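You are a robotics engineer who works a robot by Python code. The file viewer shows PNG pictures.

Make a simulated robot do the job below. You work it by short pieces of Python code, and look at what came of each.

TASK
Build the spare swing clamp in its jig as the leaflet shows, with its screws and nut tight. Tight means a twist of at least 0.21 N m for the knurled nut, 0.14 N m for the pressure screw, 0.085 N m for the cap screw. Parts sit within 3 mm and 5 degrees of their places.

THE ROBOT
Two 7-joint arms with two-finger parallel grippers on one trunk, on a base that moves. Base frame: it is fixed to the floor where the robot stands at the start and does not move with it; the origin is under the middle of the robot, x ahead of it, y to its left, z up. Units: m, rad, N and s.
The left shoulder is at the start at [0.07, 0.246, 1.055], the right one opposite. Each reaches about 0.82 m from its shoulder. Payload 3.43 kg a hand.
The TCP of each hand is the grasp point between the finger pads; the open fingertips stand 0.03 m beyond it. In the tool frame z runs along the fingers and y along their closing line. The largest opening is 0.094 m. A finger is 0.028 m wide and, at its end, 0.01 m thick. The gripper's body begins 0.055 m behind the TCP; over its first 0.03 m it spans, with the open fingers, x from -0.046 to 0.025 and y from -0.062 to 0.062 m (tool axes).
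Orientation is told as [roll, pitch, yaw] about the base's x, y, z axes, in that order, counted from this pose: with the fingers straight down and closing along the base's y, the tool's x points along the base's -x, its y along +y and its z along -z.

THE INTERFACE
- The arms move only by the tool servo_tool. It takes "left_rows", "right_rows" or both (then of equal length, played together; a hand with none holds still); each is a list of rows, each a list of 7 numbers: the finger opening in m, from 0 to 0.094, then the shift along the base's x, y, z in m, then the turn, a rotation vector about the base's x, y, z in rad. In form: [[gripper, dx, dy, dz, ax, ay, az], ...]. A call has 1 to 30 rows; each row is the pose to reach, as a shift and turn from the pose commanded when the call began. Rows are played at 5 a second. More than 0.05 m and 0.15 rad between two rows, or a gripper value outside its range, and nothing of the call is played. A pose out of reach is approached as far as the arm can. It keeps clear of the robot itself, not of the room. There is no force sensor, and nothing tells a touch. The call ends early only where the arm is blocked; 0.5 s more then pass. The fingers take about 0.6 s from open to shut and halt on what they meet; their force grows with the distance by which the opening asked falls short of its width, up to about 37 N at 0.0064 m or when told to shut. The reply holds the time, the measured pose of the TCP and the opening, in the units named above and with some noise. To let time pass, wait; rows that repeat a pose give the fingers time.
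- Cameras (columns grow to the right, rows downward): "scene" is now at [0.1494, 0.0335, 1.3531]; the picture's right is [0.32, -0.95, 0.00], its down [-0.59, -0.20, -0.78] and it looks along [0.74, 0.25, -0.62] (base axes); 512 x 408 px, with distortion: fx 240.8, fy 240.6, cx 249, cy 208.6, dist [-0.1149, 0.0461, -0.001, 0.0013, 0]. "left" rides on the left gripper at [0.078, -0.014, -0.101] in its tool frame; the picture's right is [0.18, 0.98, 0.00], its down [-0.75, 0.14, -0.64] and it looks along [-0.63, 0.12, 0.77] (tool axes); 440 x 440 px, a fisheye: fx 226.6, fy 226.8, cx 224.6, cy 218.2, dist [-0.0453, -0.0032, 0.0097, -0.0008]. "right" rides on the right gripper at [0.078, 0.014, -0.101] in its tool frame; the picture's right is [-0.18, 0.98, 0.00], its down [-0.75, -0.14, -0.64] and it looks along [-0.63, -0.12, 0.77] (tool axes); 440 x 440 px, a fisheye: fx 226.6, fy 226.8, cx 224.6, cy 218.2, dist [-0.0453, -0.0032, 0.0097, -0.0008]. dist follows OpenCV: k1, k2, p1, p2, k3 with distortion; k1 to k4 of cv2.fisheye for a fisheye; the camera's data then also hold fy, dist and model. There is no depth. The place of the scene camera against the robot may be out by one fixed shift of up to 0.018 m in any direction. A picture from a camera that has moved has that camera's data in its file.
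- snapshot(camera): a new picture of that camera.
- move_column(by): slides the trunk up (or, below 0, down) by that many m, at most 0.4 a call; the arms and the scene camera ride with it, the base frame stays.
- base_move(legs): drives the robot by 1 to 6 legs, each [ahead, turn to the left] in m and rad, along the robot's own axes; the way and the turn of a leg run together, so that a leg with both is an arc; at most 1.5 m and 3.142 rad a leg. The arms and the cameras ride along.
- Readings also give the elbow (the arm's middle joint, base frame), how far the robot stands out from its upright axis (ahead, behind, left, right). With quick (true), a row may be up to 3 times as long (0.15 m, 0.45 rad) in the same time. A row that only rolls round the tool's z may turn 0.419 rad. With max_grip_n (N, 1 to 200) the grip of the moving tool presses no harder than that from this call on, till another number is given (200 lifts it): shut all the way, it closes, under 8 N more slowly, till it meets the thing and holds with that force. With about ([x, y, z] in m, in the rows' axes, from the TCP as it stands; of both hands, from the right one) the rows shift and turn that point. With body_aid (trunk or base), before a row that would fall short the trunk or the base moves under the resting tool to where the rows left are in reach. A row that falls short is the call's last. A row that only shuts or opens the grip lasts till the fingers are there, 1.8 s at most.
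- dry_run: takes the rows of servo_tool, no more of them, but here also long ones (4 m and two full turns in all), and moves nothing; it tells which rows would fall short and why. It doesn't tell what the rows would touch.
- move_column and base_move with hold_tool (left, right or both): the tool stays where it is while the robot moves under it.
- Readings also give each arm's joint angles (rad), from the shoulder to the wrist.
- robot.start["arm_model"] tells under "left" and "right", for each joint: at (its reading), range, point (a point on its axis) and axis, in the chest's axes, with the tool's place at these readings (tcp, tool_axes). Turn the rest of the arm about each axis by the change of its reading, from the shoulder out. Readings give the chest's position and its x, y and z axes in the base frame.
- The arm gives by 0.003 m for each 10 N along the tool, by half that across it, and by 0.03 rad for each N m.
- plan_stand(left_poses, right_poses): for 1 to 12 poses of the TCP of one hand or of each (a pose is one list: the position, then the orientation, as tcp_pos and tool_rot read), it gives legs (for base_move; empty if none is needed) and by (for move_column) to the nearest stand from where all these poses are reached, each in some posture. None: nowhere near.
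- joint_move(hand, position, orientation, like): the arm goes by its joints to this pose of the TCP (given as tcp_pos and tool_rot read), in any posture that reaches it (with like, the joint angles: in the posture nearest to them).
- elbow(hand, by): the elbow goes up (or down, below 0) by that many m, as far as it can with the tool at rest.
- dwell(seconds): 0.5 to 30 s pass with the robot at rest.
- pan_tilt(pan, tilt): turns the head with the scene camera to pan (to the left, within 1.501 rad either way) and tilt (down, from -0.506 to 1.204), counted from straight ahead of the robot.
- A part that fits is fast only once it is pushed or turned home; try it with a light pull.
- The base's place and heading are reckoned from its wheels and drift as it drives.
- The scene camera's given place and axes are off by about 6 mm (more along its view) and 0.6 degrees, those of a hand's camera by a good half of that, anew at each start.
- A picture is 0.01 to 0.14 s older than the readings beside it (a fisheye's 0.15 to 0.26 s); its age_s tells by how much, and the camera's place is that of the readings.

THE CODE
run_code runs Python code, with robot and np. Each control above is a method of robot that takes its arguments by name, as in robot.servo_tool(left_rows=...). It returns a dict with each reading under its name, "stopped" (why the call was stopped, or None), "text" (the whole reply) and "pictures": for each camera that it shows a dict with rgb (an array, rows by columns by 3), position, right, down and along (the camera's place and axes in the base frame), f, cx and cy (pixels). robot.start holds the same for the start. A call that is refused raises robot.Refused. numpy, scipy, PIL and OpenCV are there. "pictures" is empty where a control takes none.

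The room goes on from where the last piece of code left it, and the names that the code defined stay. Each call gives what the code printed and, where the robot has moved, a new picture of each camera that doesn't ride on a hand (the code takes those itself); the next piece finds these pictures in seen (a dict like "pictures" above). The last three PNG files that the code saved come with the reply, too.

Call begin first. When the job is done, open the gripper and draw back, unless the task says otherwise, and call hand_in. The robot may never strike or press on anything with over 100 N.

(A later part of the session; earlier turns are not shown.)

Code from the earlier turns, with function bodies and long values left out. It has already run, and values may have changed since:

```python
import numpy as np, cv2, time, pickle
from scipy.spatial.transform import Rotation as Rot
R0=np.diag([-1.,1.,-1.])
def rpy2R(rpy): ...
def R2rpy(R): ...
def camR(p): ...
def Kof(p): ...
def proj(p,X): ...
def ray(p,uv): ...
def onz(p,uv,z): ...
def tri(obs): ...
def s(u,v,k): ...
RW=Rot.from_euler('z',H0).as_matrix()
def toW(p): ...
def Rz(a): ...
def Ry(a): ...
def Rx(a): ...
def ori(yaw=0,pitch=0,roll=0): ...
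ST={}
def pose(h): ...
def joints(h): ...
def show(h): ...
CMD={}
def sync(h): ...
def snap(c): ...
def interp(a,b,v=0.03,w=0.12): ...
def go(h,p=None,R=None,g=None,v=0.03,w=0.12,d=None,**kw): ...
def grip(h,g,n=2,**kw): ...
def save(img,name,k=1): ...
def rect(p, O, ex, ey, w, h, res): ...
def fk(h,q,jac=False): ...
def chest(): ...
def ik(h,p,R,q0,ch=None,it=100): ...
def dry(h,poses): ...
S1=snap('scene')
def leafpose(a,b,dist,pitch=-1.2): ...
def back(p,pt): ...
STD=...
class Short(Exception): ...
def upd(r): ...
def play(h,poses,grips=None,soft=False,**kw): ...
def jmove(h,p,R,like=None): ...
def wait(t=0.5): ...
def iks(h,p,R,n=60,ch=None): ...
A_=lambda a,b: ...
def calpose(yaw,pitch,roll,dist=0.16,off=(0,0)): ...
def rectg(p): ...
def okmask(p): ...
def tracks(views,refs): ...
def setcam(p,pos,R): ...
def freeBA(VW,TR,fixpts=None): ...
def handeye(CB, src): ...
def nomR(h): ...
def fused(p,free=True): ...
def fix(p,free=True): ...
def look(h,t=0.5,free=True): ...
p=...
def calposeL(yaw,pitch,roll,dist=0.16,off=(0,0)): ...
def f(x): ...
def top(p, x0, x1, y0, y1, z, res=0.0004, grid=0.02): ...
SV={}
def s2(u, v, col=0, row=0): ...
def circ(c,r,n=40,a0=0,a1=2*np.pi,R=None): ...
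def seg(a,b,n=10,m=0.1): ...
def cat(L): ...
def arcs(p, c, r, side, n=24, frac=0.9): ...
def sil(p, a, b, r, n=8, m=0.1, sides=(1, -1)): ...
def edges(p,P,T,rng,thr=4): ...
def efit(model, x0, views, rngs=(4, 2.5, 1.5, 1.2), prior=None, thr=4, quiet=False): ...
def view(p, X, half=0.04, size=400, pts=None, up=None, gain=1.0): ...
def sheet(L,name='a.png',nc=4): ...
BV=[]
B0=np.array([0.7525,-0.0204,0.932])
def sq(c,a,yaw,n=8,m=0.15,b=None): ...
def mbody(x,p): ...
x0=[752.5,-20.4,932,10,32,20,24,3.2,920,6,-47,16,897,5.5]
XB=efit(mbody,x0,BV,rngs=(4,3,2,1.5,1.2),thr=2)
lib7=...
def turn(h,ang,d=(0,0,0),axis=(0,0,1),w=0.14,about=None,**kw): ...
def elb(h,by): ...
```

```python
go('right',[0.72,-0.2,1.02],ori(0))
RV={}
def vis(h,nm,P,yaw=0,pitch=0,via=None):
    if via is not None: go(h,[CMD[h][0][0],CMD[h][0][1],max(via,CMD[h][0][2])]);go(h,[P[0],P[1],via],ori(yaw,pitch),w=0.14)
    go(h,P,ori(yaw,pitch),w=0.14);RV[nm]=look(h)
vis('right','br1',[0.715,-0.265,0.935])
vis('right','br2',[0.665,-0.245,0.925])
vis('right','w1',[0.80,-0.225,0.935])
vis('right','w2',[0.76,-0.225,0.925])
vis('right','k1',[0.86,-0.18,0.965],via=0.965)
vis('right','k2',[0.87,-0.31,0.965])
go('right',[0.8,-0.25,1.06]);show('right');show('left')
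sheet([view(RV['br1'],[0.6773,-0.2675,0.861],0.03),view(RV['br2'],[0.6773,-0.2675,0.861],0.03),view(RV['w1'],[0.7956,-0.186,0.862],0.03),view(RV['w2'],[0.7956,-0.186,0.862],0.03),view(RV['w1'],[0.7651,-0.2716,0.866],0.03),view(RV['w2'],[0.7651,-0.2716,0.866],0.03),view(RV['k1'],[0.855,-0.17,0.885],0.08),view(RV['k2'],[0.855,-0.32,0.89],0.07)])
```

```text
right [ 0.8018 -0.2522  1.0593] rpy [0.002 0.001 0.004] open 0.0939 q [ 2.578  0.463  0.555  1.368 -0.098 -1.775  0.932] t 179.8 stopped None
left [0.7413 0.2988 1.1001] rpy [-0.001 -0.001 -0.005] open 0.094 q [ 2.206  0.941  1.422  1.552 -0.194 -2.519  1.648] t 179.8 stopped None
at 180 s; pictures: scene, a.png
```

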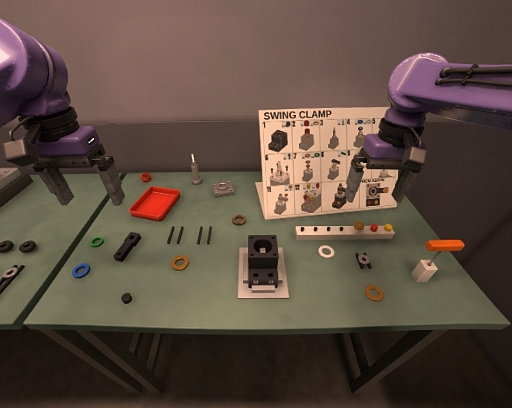

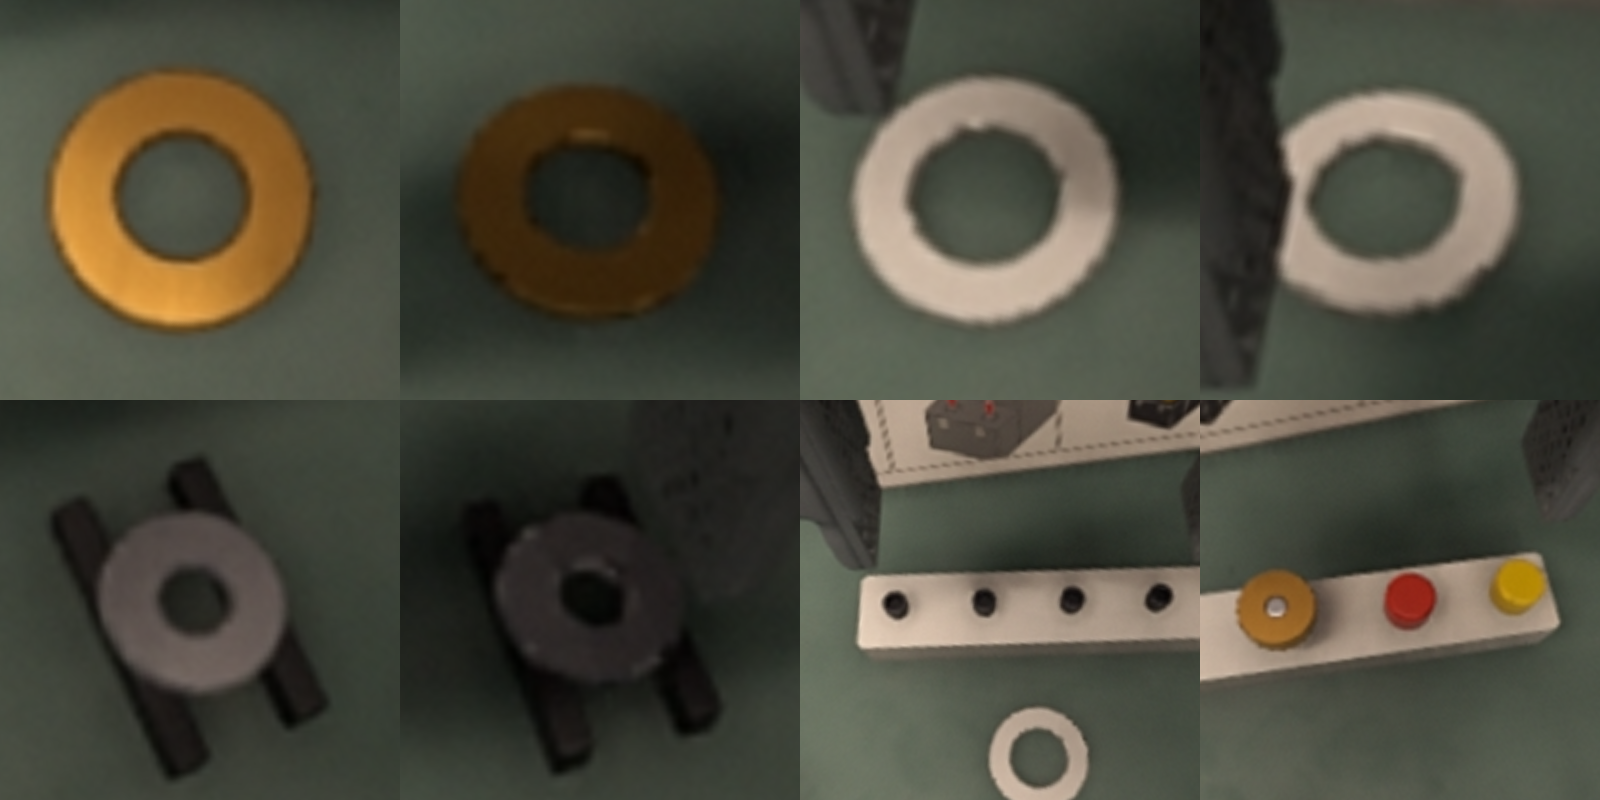

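```python
def mring(x,p):
    cx,cy,zt,zb,ro,ri=np.array(x)/1e3
    return cat([arcs(p,[cx,cy,zt],ro,-1),arcs(p,[cx,cy,zb],ro,1),arcs(p,[cx,cy,zt],ri,1,14,0.7),arcs(p,[cx,cy,zb],ri,-1,14,0.7)])
PART={}
PART['brassR']=efit(mring,[677.3,-265.5,863,859,19.7,10],[RV['br1'],RV['br2'],SV['r1'],SV['r2']])
PART['white']=efit(mring,[795.6,-184,863,859,19.7,11.5],[RV['w1'],RV['k1'],SV['r1'],SV['r2']])
PART['washer']=efit(mring,[765.1,-270.5,868,865,14,5.5],[RV['w1'],RV['w2'],SV['r1'],SV['r2']])
go('right',[0.66,-0.3,1.1])
vis('left','bl1',[0.79,0.19,0.925],via=0.97)
vis('left','bl2',[0.745,0.165,0.92])
vis('left','bc1',[0.69,0.28,0.925])
vis('left','bc2',[0.65,0.26,0.92])
vis('left','bu1',[0.76,0.42,0.925])
vis('left','bu2',[0.715,0.41,0.92])
vis('left','g1',[0.85,0.385,0.925])
vis('left','g2',[0.81,0.40,0.92])
vis('left','a1',[0.83,0.32,0.93])
vis('left','bz1',[0.88,0.06,0.93],via=0.98)
go('left',[0.8,0.2,1.0]);show('left')
sheet([view(RV['bl1'],[0.7581,0.1775,0.862],0.03),view(RV['bl2'],[0.7581,0.1775,0.862],0.03),view(RV['bc1'],[0.6581,0.2744,0.8672],0.02),view(RV['bc2'],[0.6581,0.2744,0.8672],0.02),view(RV['bu2'],[0.7254,0.4185,0.863],0.03),view(RV['g2'],[0.82,0.4242,0.863],0.03),view(RV['a1'],[0.8,0.32,0.87],0.06,gain=1.5),view(RV['bz1'],[0.9109,0.0397,0.8635],0.03)])
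```

```text
fit [ 677.45 -265.97  864.69  861.76   18.5    10.62] med res 0.29 n 296 / 304
fit [ 795.54 -184.23  864.55  863.35   19.35   11.54] med res 0.31 n 304 / 304
fit [ 764.52 -269.71  869.79  868.84   13.94    5.49] med res 0.30 n 296 / 304
left [0.7987 0.1993 1.0008] rpy [-0.001 -0.001 -0.001] open 0.094 q [ 2.002  0.689  1.382  1.47  -0.539 -2.089  1.477] t 206.2 stopped None
at 206 s; pictures: scene, a.png
```

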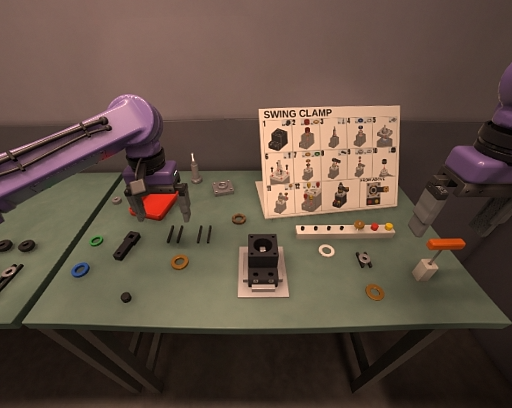

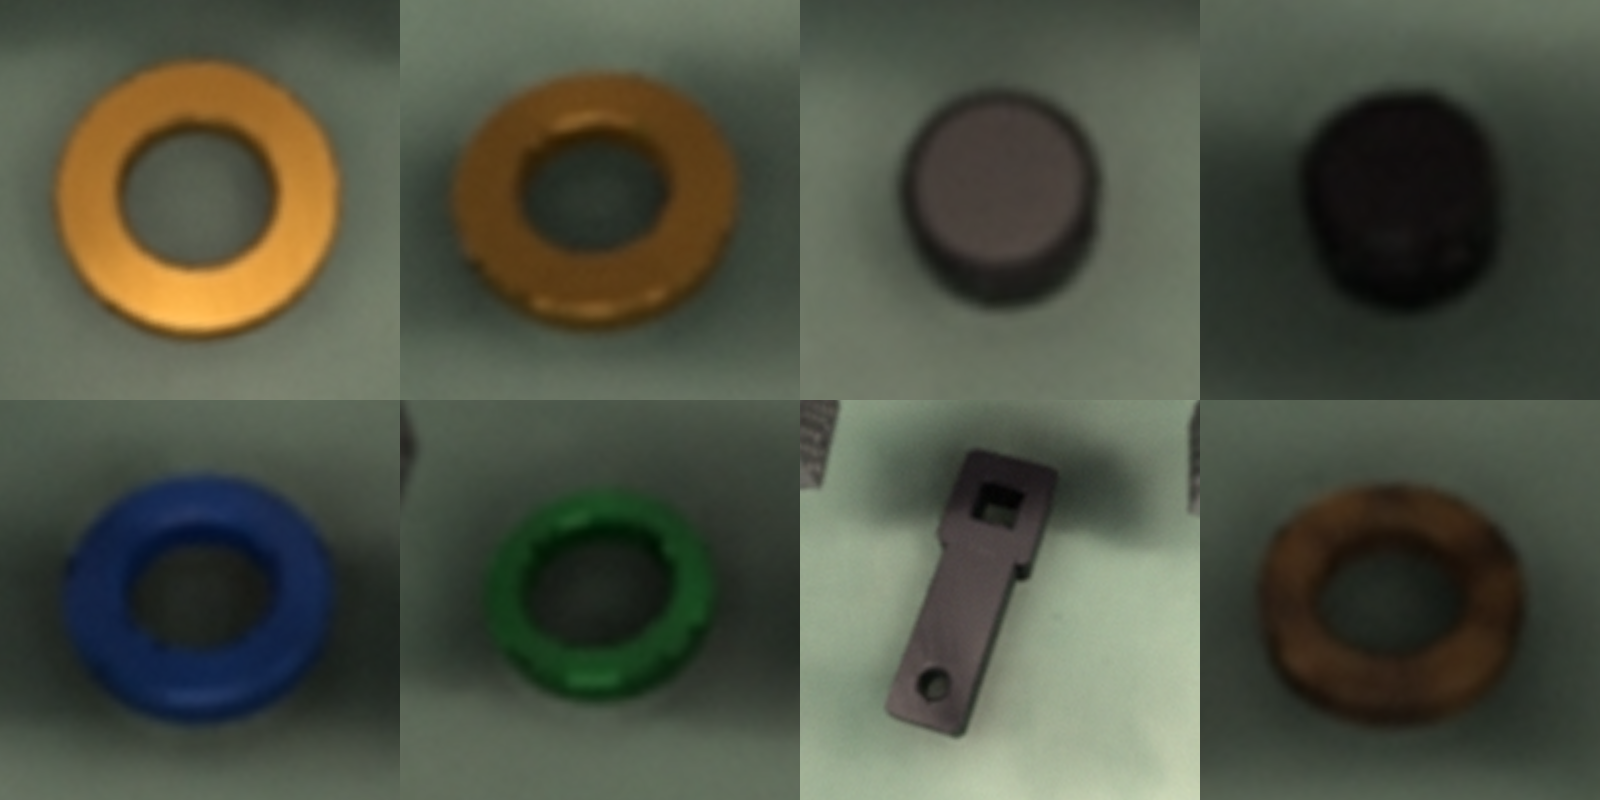

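```python
PART['brassL']=efit(mring,[758.1,177.5,866,861,21,11.5],[RV['bl1'],RV['bl2'],SV['l1'],SV['l2']])
PART['blue']=efit(mring,[725.4,418.5,867,861,20,11.5],[RV['bu1'],RV['bu2'],SV['l1'],SV['l2']])
PART['green']=efit(mring,[820,424.2,867,861,17,11.5],[RV['g1'],RV['g2'],SV['l2']])
PART['bronze']=efit(mring,[910.9,39.7,867,861,20,11.5],[RV['bz1'],SV['l1'],SV['r1']])
def mcyl(x,p):
    cx,cy,zt,zb,ro=np.array(x)/1e3
    return cat([arcs(p,[cx,cy,zt],ro,-1),arcs(p,[cx,cy,zb],ro,1)])
PART['black']=efit(mcyl,[658.1,274.4,873,861,10],[RV['bc1'],RV['bc2'],SV['l1'],SV['l2']])
for k,v in {'rod':(591,552),'spring':(440,545),'cap':(671,575),'nut':(355,610)}.items(): print(k,onz(S1,s(*v,3),0.875))
for P in [([1.0,0.12,0.99],ori(-0.1,-0.7)),([1.02,0.2,1.02],ori(0,-0.9)),([1.02,0.36,0.98],ori(0.1,-0.8))]: print(dry('left',[P]))
```

```text
fit [757.75 177.88 867.5  864.71  20.02  12.08] med res 0.19 n 302 / 304
fit [725.06 418.37 868.86 860.72  19.22  11.99] med res 0.21 n 302 / 304
fit [820.   424.01 868.44 861.13  16.49  11.63] med res 0.19 n 215 / 228
fit [910.28  40.76 867.28 860.52  19.73  11.25] med res 0.15 n 224 / 228
fit [658.16 274.34 872.25 861.43   9.73] med res 0.18 n 192 / 192
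rod [1.1045 0.1878 0.875 ]
spring [1.1215 0.377  0.875 ]
cap [1.0582 0.0895 0.875 ]
nut [0.9955 0.431  0.875 ]
every row is in reach
every row is in reach
every row is in reach
at 206 s; pictures: scene
```

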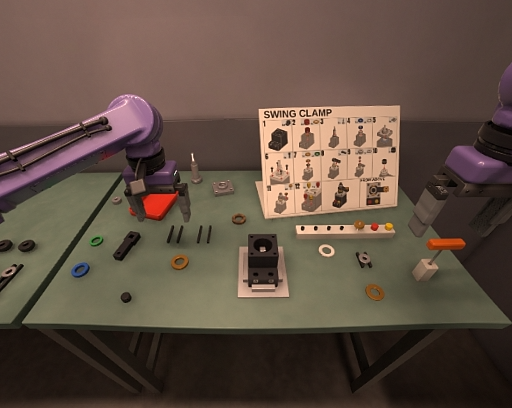

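```python
vis('left','f1',[1.0,0.13,0.98],-0.1,-0.6)
vis('left','f2',[1.03,0.19,1.01],0,-0.75)
vis('left','f3',[1.04,0.37,0.96],0.1,-0.6)
vis('left','f4',[0.97,0.42,0.95],0.1,-0.2)
vis('left','f5',[1.0,0.30,0.96],0.1,-0.85)
go('left',[0.8,0.25,1.02],ori(0));show('left')
sheet([view(RV['f1'],[1.058,0.09,0.875],0.055,440,gain=1.3),view(RV['f2'],[1.058,0.09,0.875],0.055,440,gain=1.3),view(RV['f1'],[1.1,0.188,0.91],0.07,440,gain=1.3),view(RV['f5'],[1.1,0.188,0.91],0.07,440,gain=1.3),view(RV['f3'],[1.12,0.377,0.875],0.035,440),view(RV['f5'],[1.12,0.377,0.875],0.035,440),view(RV['f3'],[0.9955,0.431,0.87],0.03,440),view(RV['f4'],[0.9955,0.431,0.87],0.03,440)])
```

```text
!! None {'left hand out of reach, approached as far as the arm can': 'row 1 (row 1: the arm is stretched; short by 0.027 m and 0.14 rad)'}
left [1.0379 0.3708 0.9585] rpy [ 0.001 -0.598  0.105] open 0.094 q [ 1.787  0.229  0.471  0.206 -0.168 -1.178  0.288] t 215.2 stopped None
Traceback (most recent call last):
  File "code33", line 4, in <module>
    vis('left','f4',[0.97,0.42,0.95],0.1,-0.2)
    ~~~^^^^^^^^^^^^^^^^^^^^^^^^^^^^^^^^^^^^^^^
  File "code30", line 5, in vis
    go(h,P,ori(yaw,pitch),w=0.14);RV[nm]=look(h)
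    ~~^^^^^^^^^^^^^^^^^^^^^^^^^^^
Short
at 215 s; pictures: scene
```

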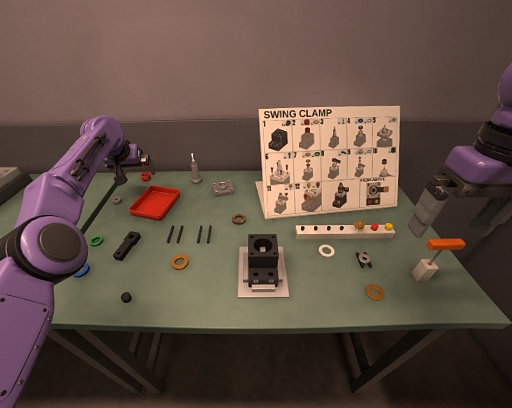

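```python
vis('left','f5',[1.0,0.30,0.96],0.1,-0.85)
vis('left','f4',[0.96,0.41,0.94],0.1,-0.45)
go('left',[0.8,0.25,1.02],ori(0));show('left')
sheet([view(RV['f1'],[1.058,0.09,0.875],0.055,440,gain=1.3),view(RV['f2'],[1.058,0.09,0.875],0.055,440,gain=1.3),view(RV['f1'],[1.1,0.188,0.91],0.07,440,gain=1.3),view(RV['f5'],[1.1,0.188,0.91],0.07,440,gain=1.3),view(RV['f3'],[1.12,0.377,0.875],0.035,440),view(RV['f5'],[1.12,0.377,0.875],0.035,440),view(RV['f3'],[0.9955,0.431,0.87],0.03,440),view(RV['f4'],[0.9955,0.431,0.87],0.03,440)])
```

```text
left [0.8006 0.2502 1.0198] rpy [-0.001 -0.002 -0.003] open 0.094 q [ 2.658  0.236  0.237  1.447  0.11  -1.51   0.642] t 221.4 stopped None
at 221 s; pictures: scene, a.png
```

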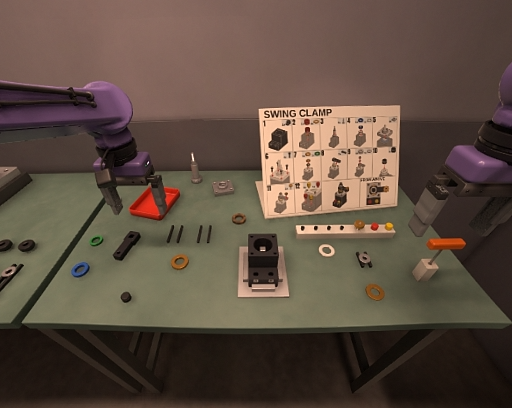

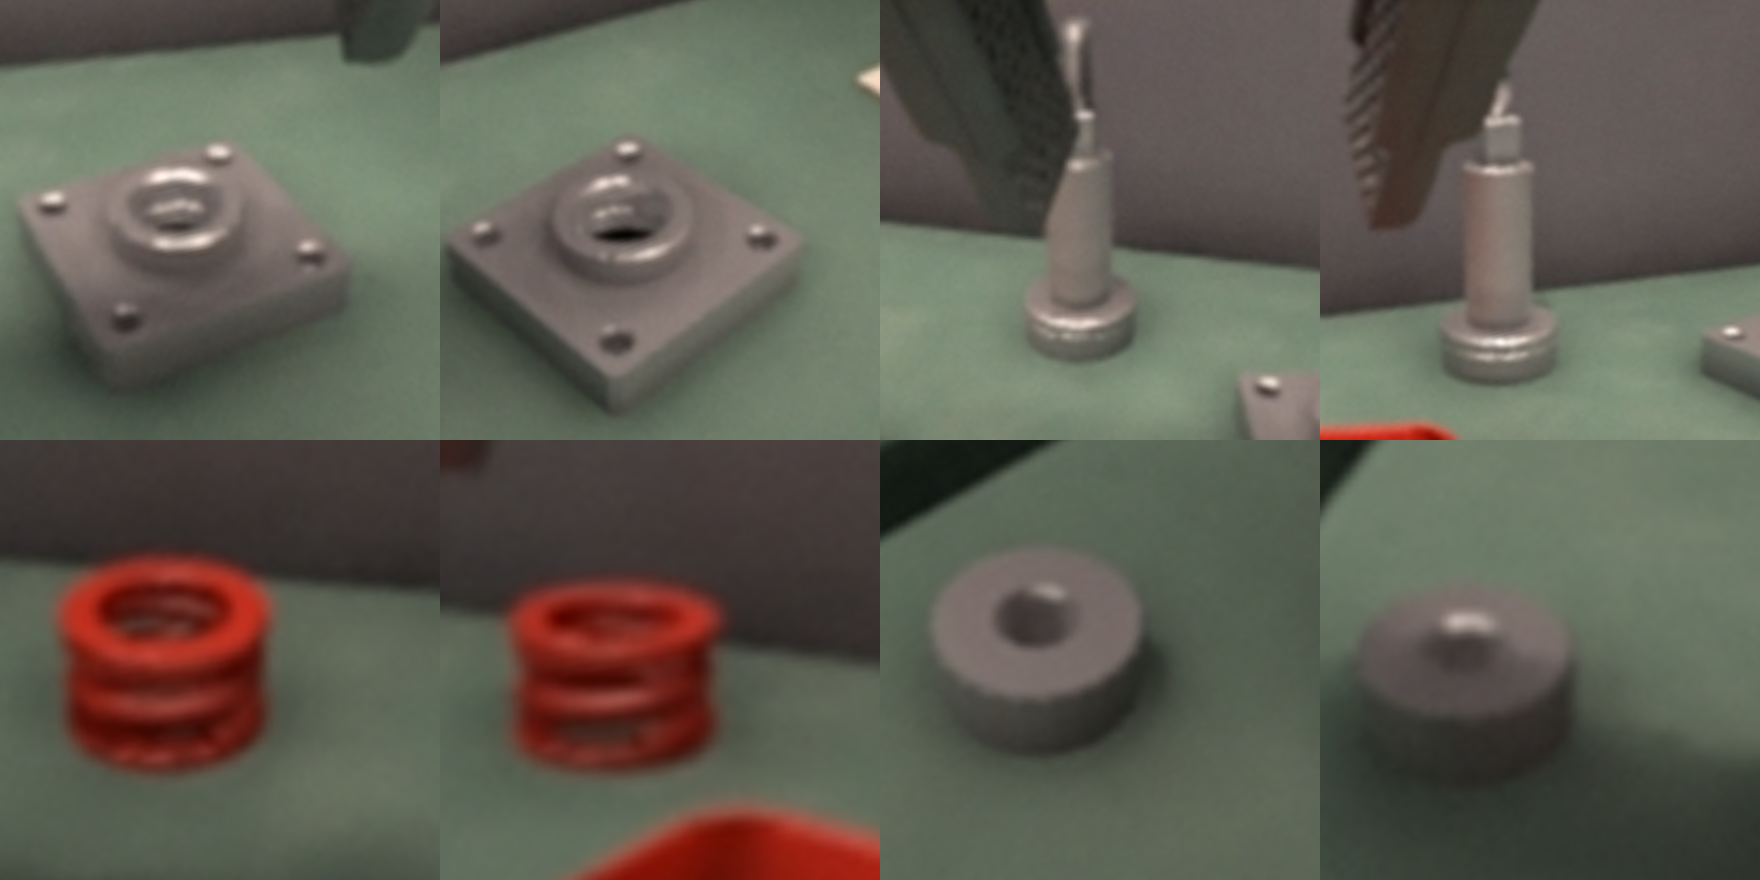

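```python
go('left',[0.66,0.22,1.03],ori(0));turn('left',3.0);p=look('left');show('left')
turn('left',0,d=[0,-0.12,0]);p2=look('left')
save(np.hstack([p['rgb'],p2['rgb']]),'a.png',2);BK=[p,p2]
```

```text
!! None {'left hand out of reach, approached as far as the arm can': 'row 15 (row 15: joint 1, 7 at its end (1 is at the shoulder); short by 0.002 m and 0.157 rad)'}
left [0.6631 0.2179 1.028 ] rpy [ 0.    -0.001  1.889] open 0.094 q [ 2.964  0.611  0.478  2.009 -0.183 -1.573  3.002] t 226.5 stopped None
Traceback (most recent call last):
  File "code35", line 1, in <module>
    go('left',[0.66,0.22,1.03],ori(0));turn('left',3.0);p=look('left');show('left')
                                       ~~~~^^^^^^^^^^^^
Short
at 226 s; pictures: scene
```

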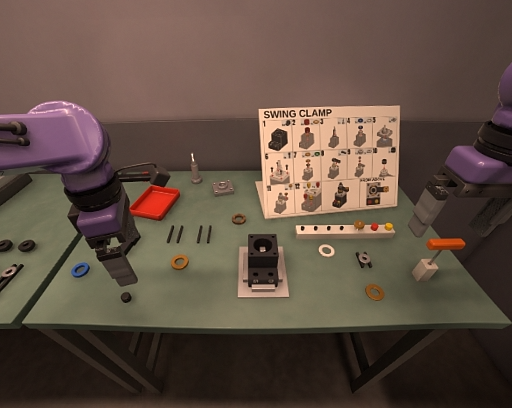

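```python
turn('left',-1.889-2.8);p=look('left');show('left')
turn('left',0,d=[0,-0.14,0]);p2=look('left')
save(np.hstack([p['rgb'],p2['rgb']]),'a.png',2);BK=[p,p2]
```

```text
left [0.6631 0.2202 1.0301] rpy [-0.001 -0.003 -2.797] open 0.094 q [ 2.011  1.025  1.606  2.007 -0.312 -2.335 -0.895] t 234.9 stopped None
at 237 s; pictures: scene, a.png
```

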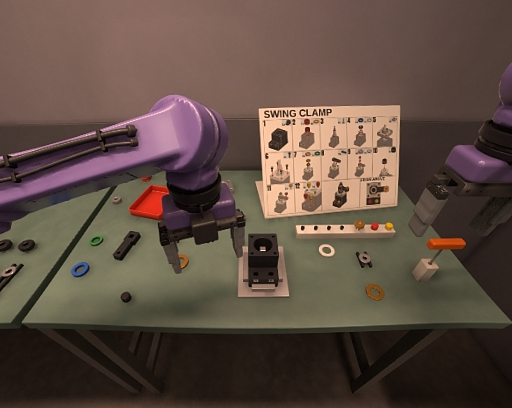

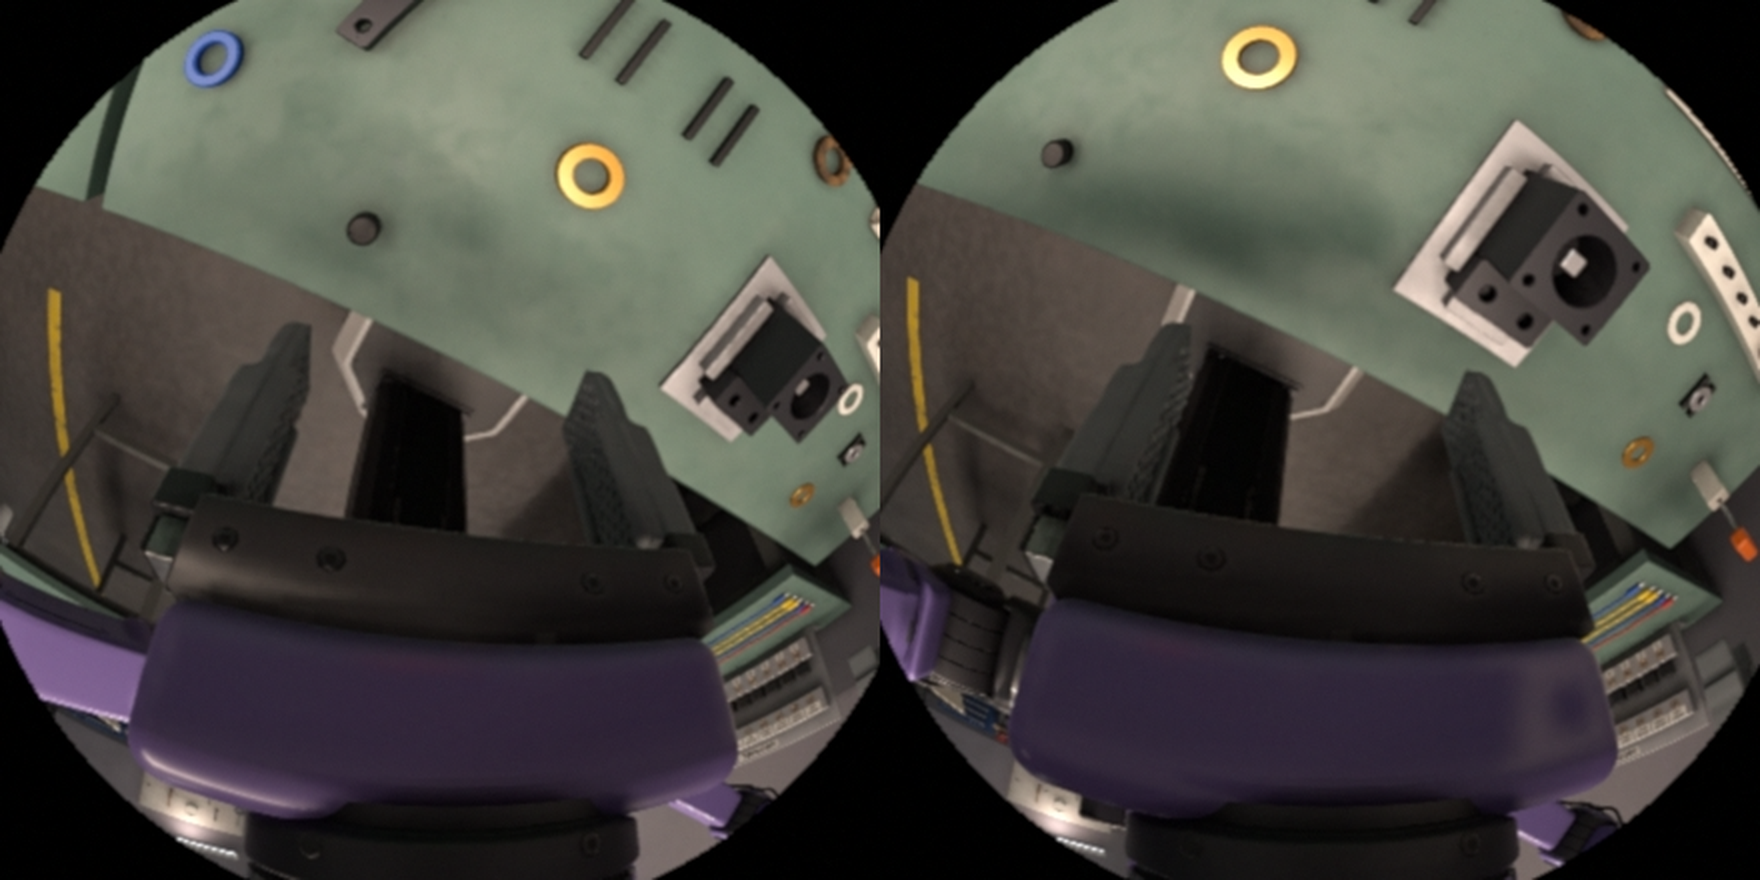

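```python
print('col corner',tri([(BK[0],s(386,376,2)),(BK[1],s(1213-880,347,2))]),tri([(BK[0],s(468,412,2)),(BK[1],s(1297-880,388,2))]))
print('edge',onz(BK[0],[s(105,208,2),s(340,305,2),s(560,412,2)],0.861))
robot.pan_tilt(pan=0,tilt=1.2);p=snap('scene');save(p['rgb'],'a.png',1.5)
print(p['position'],onz(p,[(256,407),(256,300)],0.861))
robot.pan_tilt(pan=0,tilt=0.75)
print(dry('left',[(CMD['left'][0],ori(-2.8,-0.5))]))
```

```text
col corner (array([0.1913, 0.1093, 0.2554]), [1.04, 1.06]) (array([ 0.1885, -0.1102,  0.2489]), [0.01, 0.01])
edge [[0.6004 0.47   0.861 ]
 [0.6013 0.2649 0.861 ]
 [0.6043 0.086  0.861 ]]
[0.3642 0.0018 1.295 ] [[ 0.205  -0.0088  0.861 ]
 [ 0.365  -0.01    0.861 ]]
every row is in reach
at 240 s; pictures: scene, a.png
```

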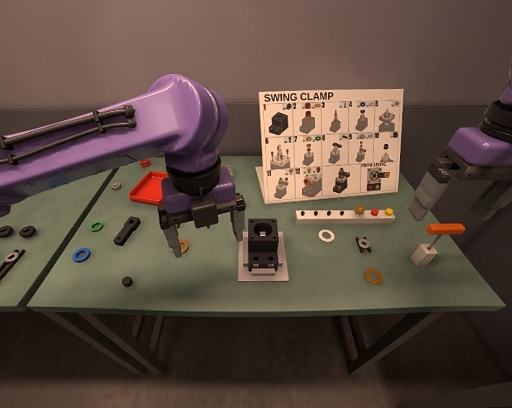

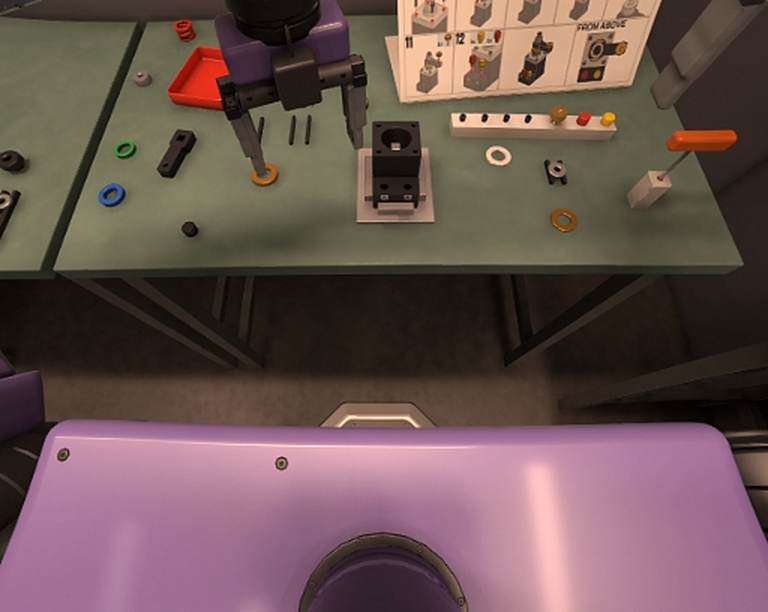

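```python
go('left',[0.63,0.1,1.0],ori(-2.8,-0.6));p=look('left');show('left')
go('left',[0.63,0.22,1.0],ori(-2.8,-0.6));p2=look('left')
save(np.hstack([p['rgb'][:280],p2['rgb'][:280]]),'a.png',2);BK2=[p,p2]
go('left',[0.7,0.22,1.03],ori(-2.8,0))
```

```text
left [0.6294 0.1005 1.0013] rpy [-0.001 -0.601 -2.8  ] open 0.094 q [ 1.857  0.709  1.559  1.773  0.058 -2.196 -0.85 ] t 241.7 stopped None
at 245 s; pictures: scene, a.png
```

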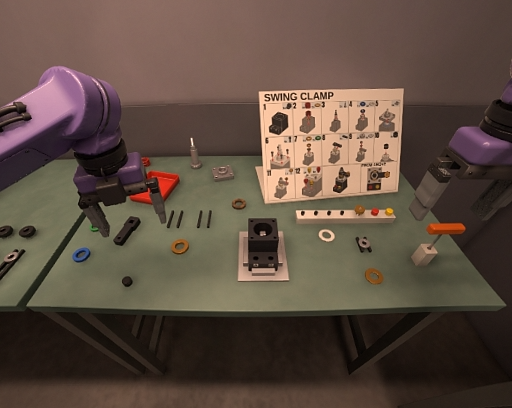

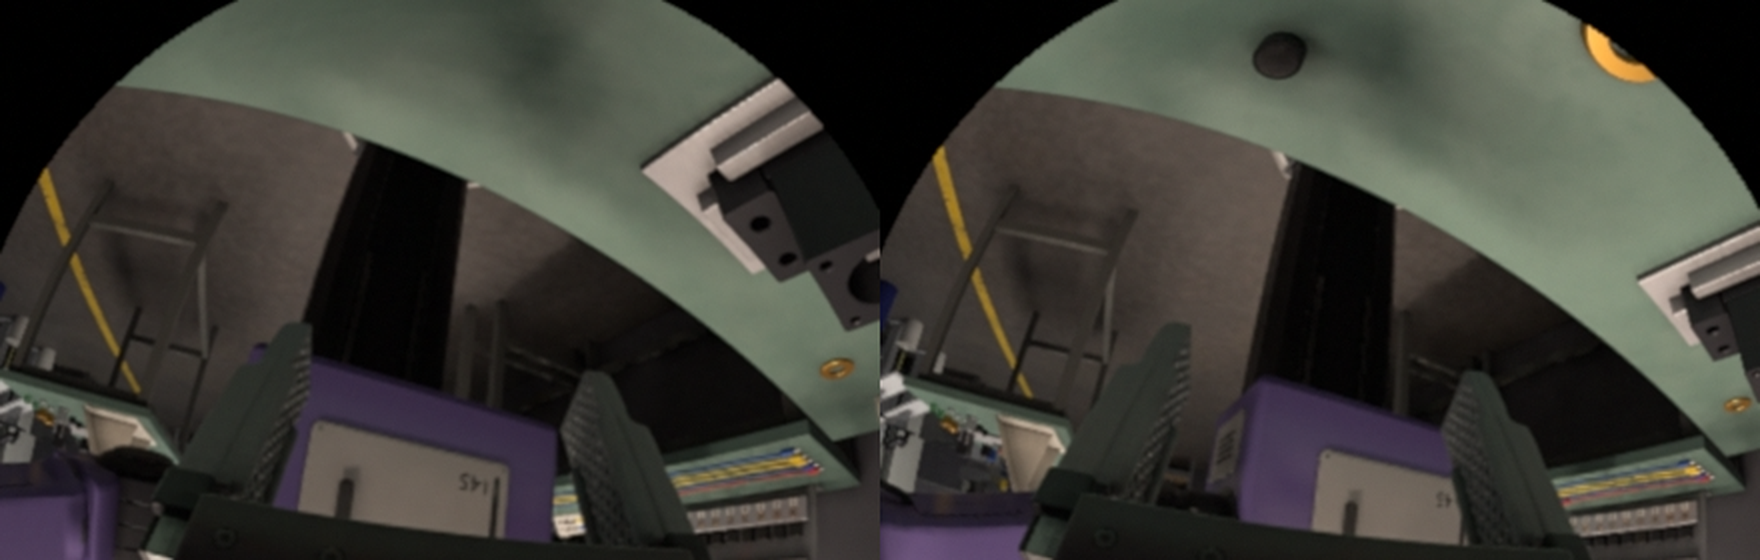

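```python
print(tri([(BK2[0],s(256,345,2)),(BK2[1],s(1260-880,377,2))]))
print(tri([(BK2[0],s(320,428,2)),(BK2[1],s(1327-880,457,2))]))
print(chest()[0],ST['trunk travel left (down, up)'])
turn('left',2.8);show('left')
```

```text
(array([0.3671, 0.1661, 0.8781]), [0.3, 0.28])
(array([0.382 , 0.0948, 0.9419]), [0.04, 0.03])
[0.2498 0.0019 1.0423] [-0.623, 0.217]
left [0.6994 0.2221 1.0307] rpy [0.    0.003 0.002] open 0.094 q [ 2.498  0.862  0.988  1.868 -0.361 -1.936  1.466] t 250.1 stopped None
at 250 s; pictures: scene
```

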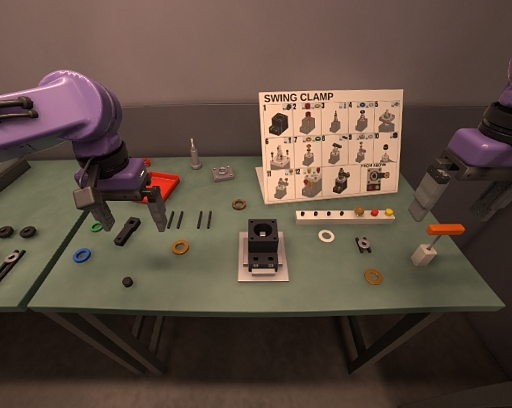

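```python
go('right',[0.70,-0.12,1.05],ori(0),g=0.03)
go('left',[0.70,0.06,1.04],ori(-np.pi/2,-0.5));show('left')
p=look('left');q=look('right')
turn('right',np.pi/2);p2=look('left');q2=look('right');show('right')
def toolpts(q):
    L=[]
    for sy in(1,-1):
        for sx in(1,-1):
            for z in(0.03,0.02,0.01,0): L.append([sx*0.014,sy*q['open']/2,z])
    return np.array(L)@q['fR'].T+q['fp']
sheet([view(p,q['fp'],0.05,600,pts=toolpts(q),gain=1.8),view(p2,q2['fp'],0.05,600,pts=toolpts(q2),gain=1.8),view(q2,q2['fp']-[0,0,0.015],0.04,600,pts=toolpts(q2),gain=1.8)])
FI=[p,q,p2,q2]
```

```text
left [0.6995 0.0619 1.0425] rpy [-0.001 -0.502 -1.565] open 0.094 q [ 1.984  0.784  1.567  1.85  -0.517 -1.566 -0.012] t 255.5 stopped None
right [ 0.7006 -0.1213  1.0487] rpy [ 0.003 -0.001  1.57 ] open 0.0295 q [ 2.192  0.665  1.395  1.754 -0.337 -2.098  0.225] t 260.4 stopped None
at 260 s; pictures: scene, a.png
```

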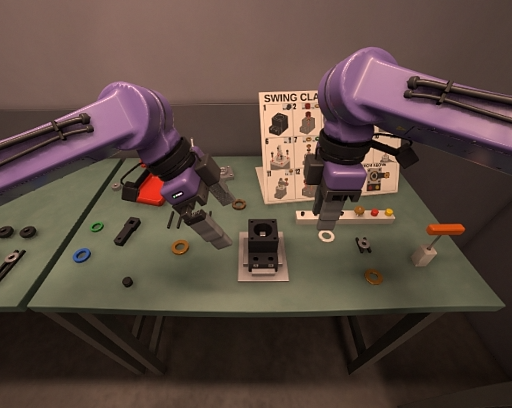

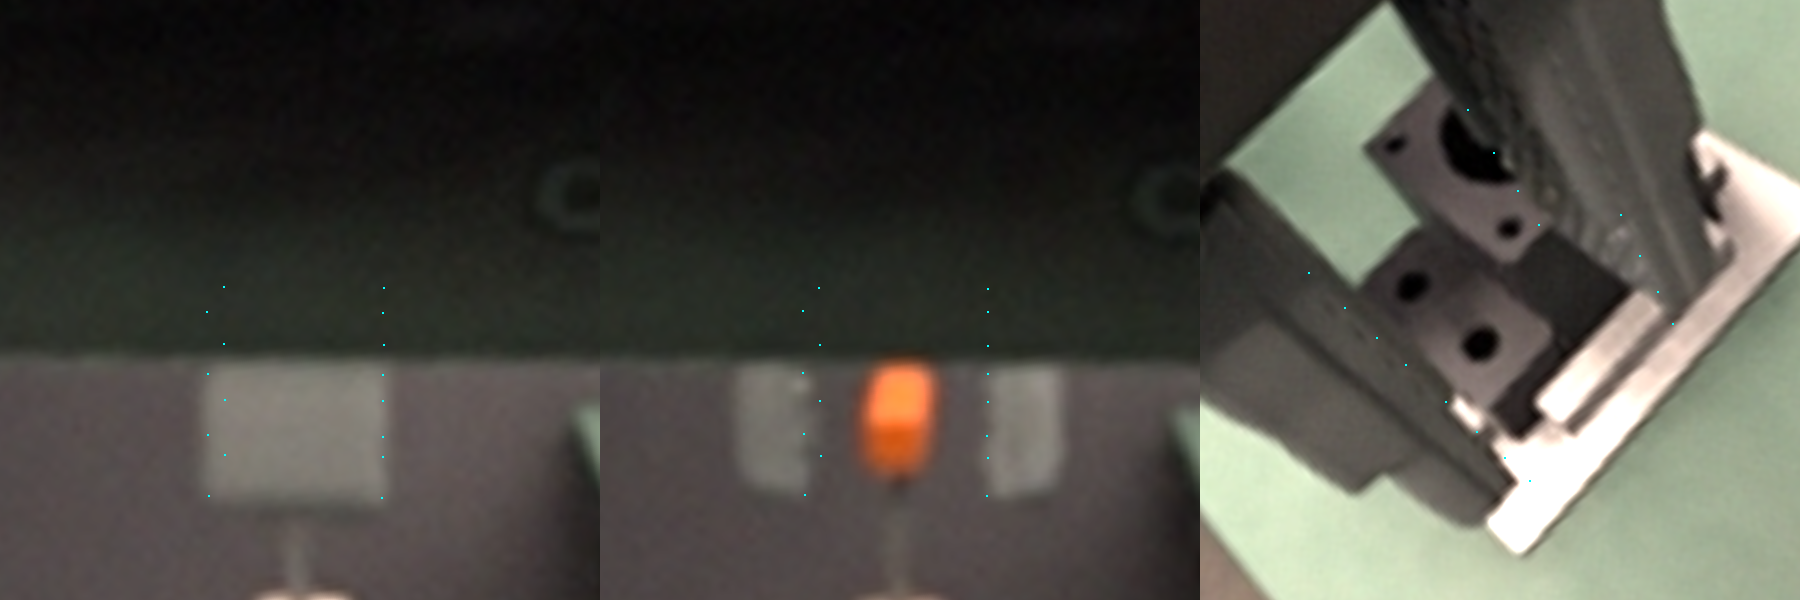

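```python
go('left',[0.72,0.22,1.05],ori(-0.3,0))
turn('right',-np.pi/2);go('right',[0.68,-0.19,1.0],ori(0),g=0.05);go('right',[0.68,-0.19,0.90])
TT=[]
for z in [0.896,0.894,0.893,0.892,0.891,0.890,0.889,0.888,0.887,0.890,0.893,0.896]:
    go('right',[0.68,-0.19,z]);p=look('right',free=False);TT.append(p)
    def m(x,p): 
        y=PART['brassR'].copy();y[:2]+=x[:2];y[2:4]+=x[2];return mring(y,p)
    print(z,'fused',np.round(p['fp']*1e3,2),'tcp %.2f'%(p['tp'][2]*1e3),R2rpy(p['fR'])*1e3,'chest %.1f'%(p['ch'][0][2]*1e3))
go('right',d=[0,0,0.03])
# image motion of the washer as an independent check
def cen(p):
    im=p['rgb'].astype(float);u=proj(p,[0.6775,-0.266,0.863])[0].astype(int);w=im[u[1]-40:u[1]+40,u[0]-40:u[0]+40];m=np.clip((w[...,0]-w[...,1])/(w[...,0]+w[...,1]+1)-0.05,0,0.1)
    yy,xx=np.mgrid[-40:40,-40:40];return u+[(m*xx).sum()/m.sum(),(m*yy).sum()/m.sum()]
print(np.array([cen(p) for p in TT]))
```

```text
0.896 fused [ 681.63 -190.78  894.17] tcp 893.80 [-1.004   0.1588 -0.6571] chest 1042.8
0.894 fused [ 680.41 -191.28  893.43] tcp 894.10 [-1.5773  0.5886 -0.6126] chest 1042.8
0.893 fused [ 681.09 -191.31  891.69] tcp 891.10 [-1.5126 -0.0465 -0.9224] chest 1042.8
0.892 fused [ 680.89 -191.15  890.87] tcp 890.40 [-0.9912  0.0481  0.0183] chest 1042.8
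0.891 fused [ 680.92 -191.16  890.94] tcp 890.50 [-0.9702 -0.0136  0.0031] chest 1042.8
0.89 fused [ 681.01 -191.44  890.77] tcp 891.30 [ 0.0804  0.0062 -0.6862] chest 1042.8
0.889 fused [ 680.9  -191.38  890.61] tcp 891.30 [ 0.5635  0.6006 -0.1197] chest 1042.8
0.888 fused [ 680.86 -191.37  890.64] tcp 891.30 [ 0.5272  0.4762 -0.1197] chest 1042.8
0.887 fused [ 681.16 -191.59  890.88] tcp 891.30 [ 0.1492  0.0635 -0.2496] chest 1043.5
0.89 fused [ 681.1 -191.5  890.9] tcp 891.30 [ 0.5127  0.4385 -0.5459] chest 1043.8
0.893 fused [ 680.16 -191.12  892.31] tcp 892.00 [-1.212   0.8706 -0.4452] chest 1043.8
0.896 fused [ 679.77 -191.44  895.31] tcp 895.50 [-1.4973  1.4635  0.2374] chest 1043.8
[[126.8874 192.0875]
 [126.3788 193.7662]
 [125.7523 194.4694]
 [125.0332 195.2522]
 [125.0433 195.1904]
 [124.6902 195.7515]
 [124.6327 195.774 ]
 [124.6572 195.7835]
 [124.7062 195.7839]
 [124.6884 195.8278]
 [126.2486 194.8087]
 [127.3402 192.6218]]
at 282 s; pictures: scene
```

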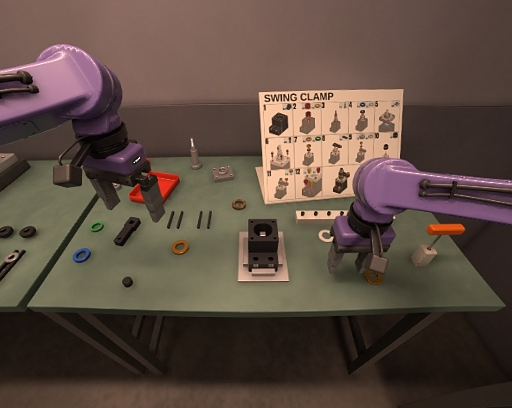

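```python
ZT=0.861
lib8=r'''
def sub(model,x0,free):
    x0=np.array(x0,float)
    def m(y,p):
        x=x0.copy();x[free]=y;return model(x,p)
    return m
def fitp(model,x0,free,views,**kw):
    x=np.array(x0,float);x[free]=efit(sub(model,x0,free),x[free],views,**kw);return x
def vismask(p,P,m=0.0015):
    # True where P is not hidden by the camera's own fingers / palm
    o=(np.array(p['position'])-p['fp'])@p['fR'];Q=(P-p['fp'])@p['fR'];ok=np.ones(len(P),bool);g=p['open']/2
    for lo,hi in [((-.014,g-.0005,-.06),(.014,g+.012,.0305)),((-.014,-g-.012,-.06),(.014,-g+.0005,.0305)),((-.014,g,-.06),(.014,g+.022,.008)),((-.014,-g-.022,-.06),(.014,-g,.008)),((-.046,-.065,-.12),(.025,.065,-.053))]:
        lo=np.array(lo)-m;hi=np.array(hi)+m;d=Q-o
        with np.errstate(divide='ignore',invalid='ignore'):
            t1=(lo-o)/d;t2=(hi-o)/d
        tn=np.minimum(t1,t2).max(1);tf=np.maximum(t1,t2).min(1)
        ok&=~((tn<tf)&(tn<1))
    u=proj(p,P);ok&=(np.hypot(u[:,0]-224,u[:,1]-218)<228)&(u.min(1)>6)&(u.max(1)<433)
    return ok
_edges0=edges
OCC=[]
def edges(p,P,T,rng,thr=4):
    e=_edges0(p,P,T,rng,thr);w=e[2]
    if 'fp' in p: w=w*vismask(p,P)
    for oc in OCC: w=w*oc(p,P)
    return e[0],e[1],w
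'''
exec(lib8)
c=PART['brassR'][:2]/1e3
go('right',[c[0],c[1],0.92],g=0.06);go('right',[c[0],c[1],0.897],v=0.01)
go('right',[c[0],c[1],0.8932],v=0.002)
p=look('right');x=fitp(mring,[c[0]*1e3,c[1]*1e3,865,861,19.4,10],[0,1,4,5],[p]);print(p['fp']*1e3,R2rpy(p['fR']))
sheet([view(p,[c[0],c[1],0.863],0.04,600,pts=mring(x,p)[0],gain=1.5)])
```

```text
fit [ 677.17 -264.72   18.65   10.62] med res 0.15 n 72 / 76
[ 677.7108 -266.5937  892.8079] [-0.0014  0.0009  0.0001]
at 286 s; pictures: scene, a.png
```

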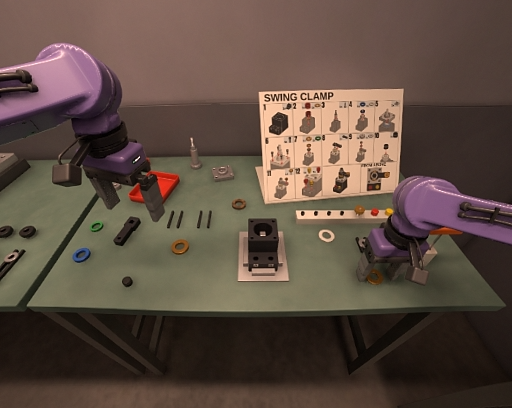

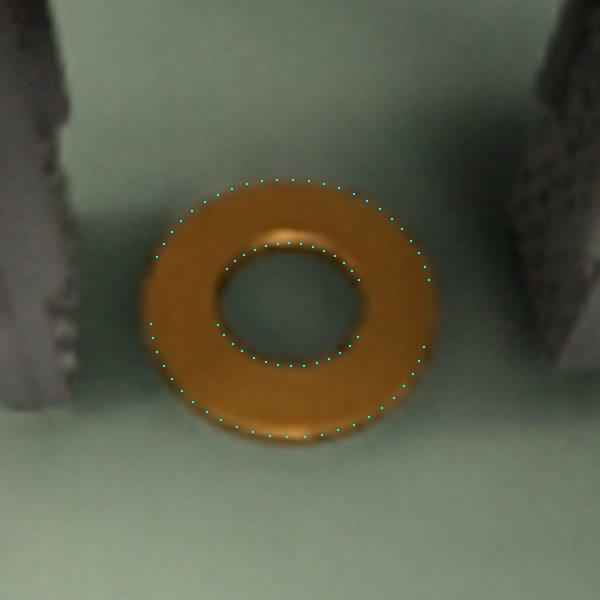

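```python
go('right',d=[-0.0003,0.0016,0],g=0.046)
grip('right',0.0,n=6,max_grip_n=10);show('right')
p=look('right',free=False);print(p['fp']*1e3)
go('right',d=[0,0,0.02],v=0.005);p2=look('right');show('right')
def intool(p,X): return (np.array(X)-p['fp'])@p['fR']
def mringT(x,p):
    # ring in tool frame: x,y,z of bottom centre, tilt x, tilt y (mrad), ro, ri, thickness
    c=p['fp']+p['fR']@(np.array(x[:3])/1e3);R=p['fR']@Rot.from_rotvec([x[3]/1e3,x[4]/1e3,0]).as_matrix()@R0
    q={'position':(np.array(p['position'])-c)@R}
    P,T=mring([0,0,x[7],0,x[5],x[6]],q);return P@R.T+c,T@R.T
xa=fitp(mringT,[0,0,31.8,0,0,18.7,10.6,4],[0,1,2],[p]);xb=fitp(mringT,xa,[0,1,2],[p2])
sheet([view(q,q['fp']+q['fR']@[0,0,0.03],0.035,500,pts=mringT(x,q)[0],gain=1.5) for q,x in((p,xa),(p2,xb))])
```

```text
right [ 0.678  -0.2659  0.892 ] rpy [-0.001  0.001  0.   ] open 0.0377 q [ 2.409  1.094  0.764  2.11  -0.789 -1.642  1.333] t 288.6 stopped None
[ 678.0649 -265.4869  891.956 ]
right [ 0.6779 -0.2654  0.9126] rpy [-0.001 -0.001  0.   ] open 0.0377 q [ 2.459  1.087  0.766  2.101 -0.724 -1.689  1.342] t 291.1 stopped None
fit [ 0.78 -0.02 32.17] med res 0.20 n 61 / 76
fit [ 1.45 -0.37 31.53] med res 0.32 n 59 / 76
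at 291 s; pictures: scene, a.png
```

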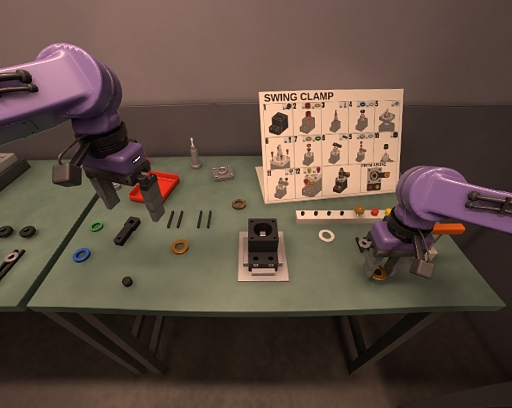

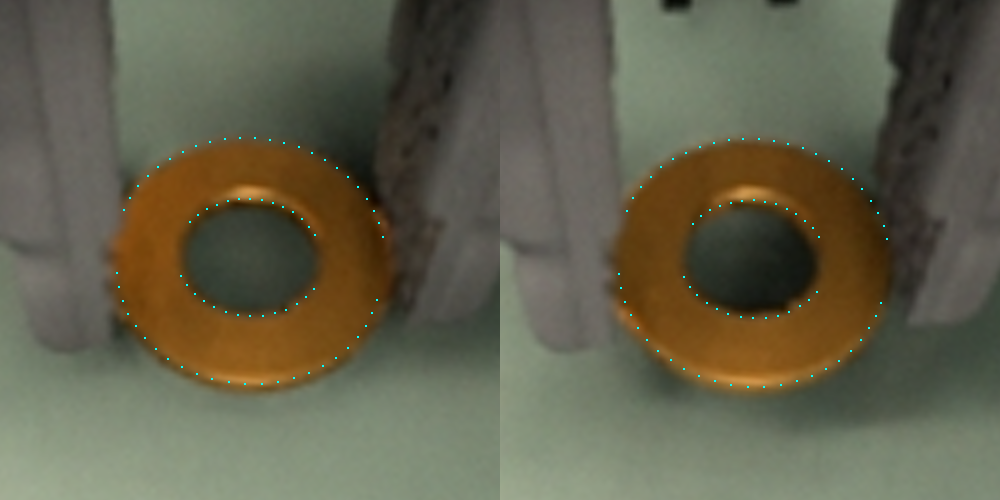

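```python
BC=XB[:3]/1e3
go('right',[0.68,-0.265,1.0]);go('right',[BC[0]+0.001,BC[1],1.0]);go('right',[BC[0]+0.001,BC[1],0.9705],v=0.01)
go('left',[0.752,0.2,1.03],ori(-np.pi/2,-0.5));go('left',[0.752,0.115,0.975])
p=look('right');q=look('left');show('right');show('left')
def chroma(p,k=400):
    q=dict(p);im=cv2.GaussianBlur(p['rgb'].astype(np.float32),(0,0),0.3);s_=im.sum(2,keepdims=True)+30;q['rgb']=im/s_*k;return q
xb=fitp(mringT,[1,0,31.5,0,0,19,10.4,4],[0,1,2,5,6],[chroma(p)],prior=[None,None,0.3,None,None])
sheet([view(p,BC,0.04,700,pts=[((0,255,255),mringT(xb,p)[0]),((255,255,0),mbody(XB,p)[0])],gain=2),view(q,BC,0.04,700,pts=[((0,255,255),mringT(xb,p)[0]),((255,255,0),mbody(XB,p)[0])],gain=2)])
```

```text
right [ 0.7533 -0.0223  0.9701] rpy [-0.001  0.001  0.   ] open 0.0377 q [ 2.251  0.229  1.033  1.484 -0.382 -1.611  1.468] t 301.2 stopped None
left [0.7513 0.1168 0.977 ] rpy [-0.006 -0.503 -1.567] open 0.094 q [ 1.874  0.86   1.473  1.756 -0.585 -1.518 -0.265] t 301.2 stopped None
fit [ 1.67 -0.07 31.51 19.81  8.97] med res 0.13 n 62 / 76
at 301 s; pictures: scene, a.png
```

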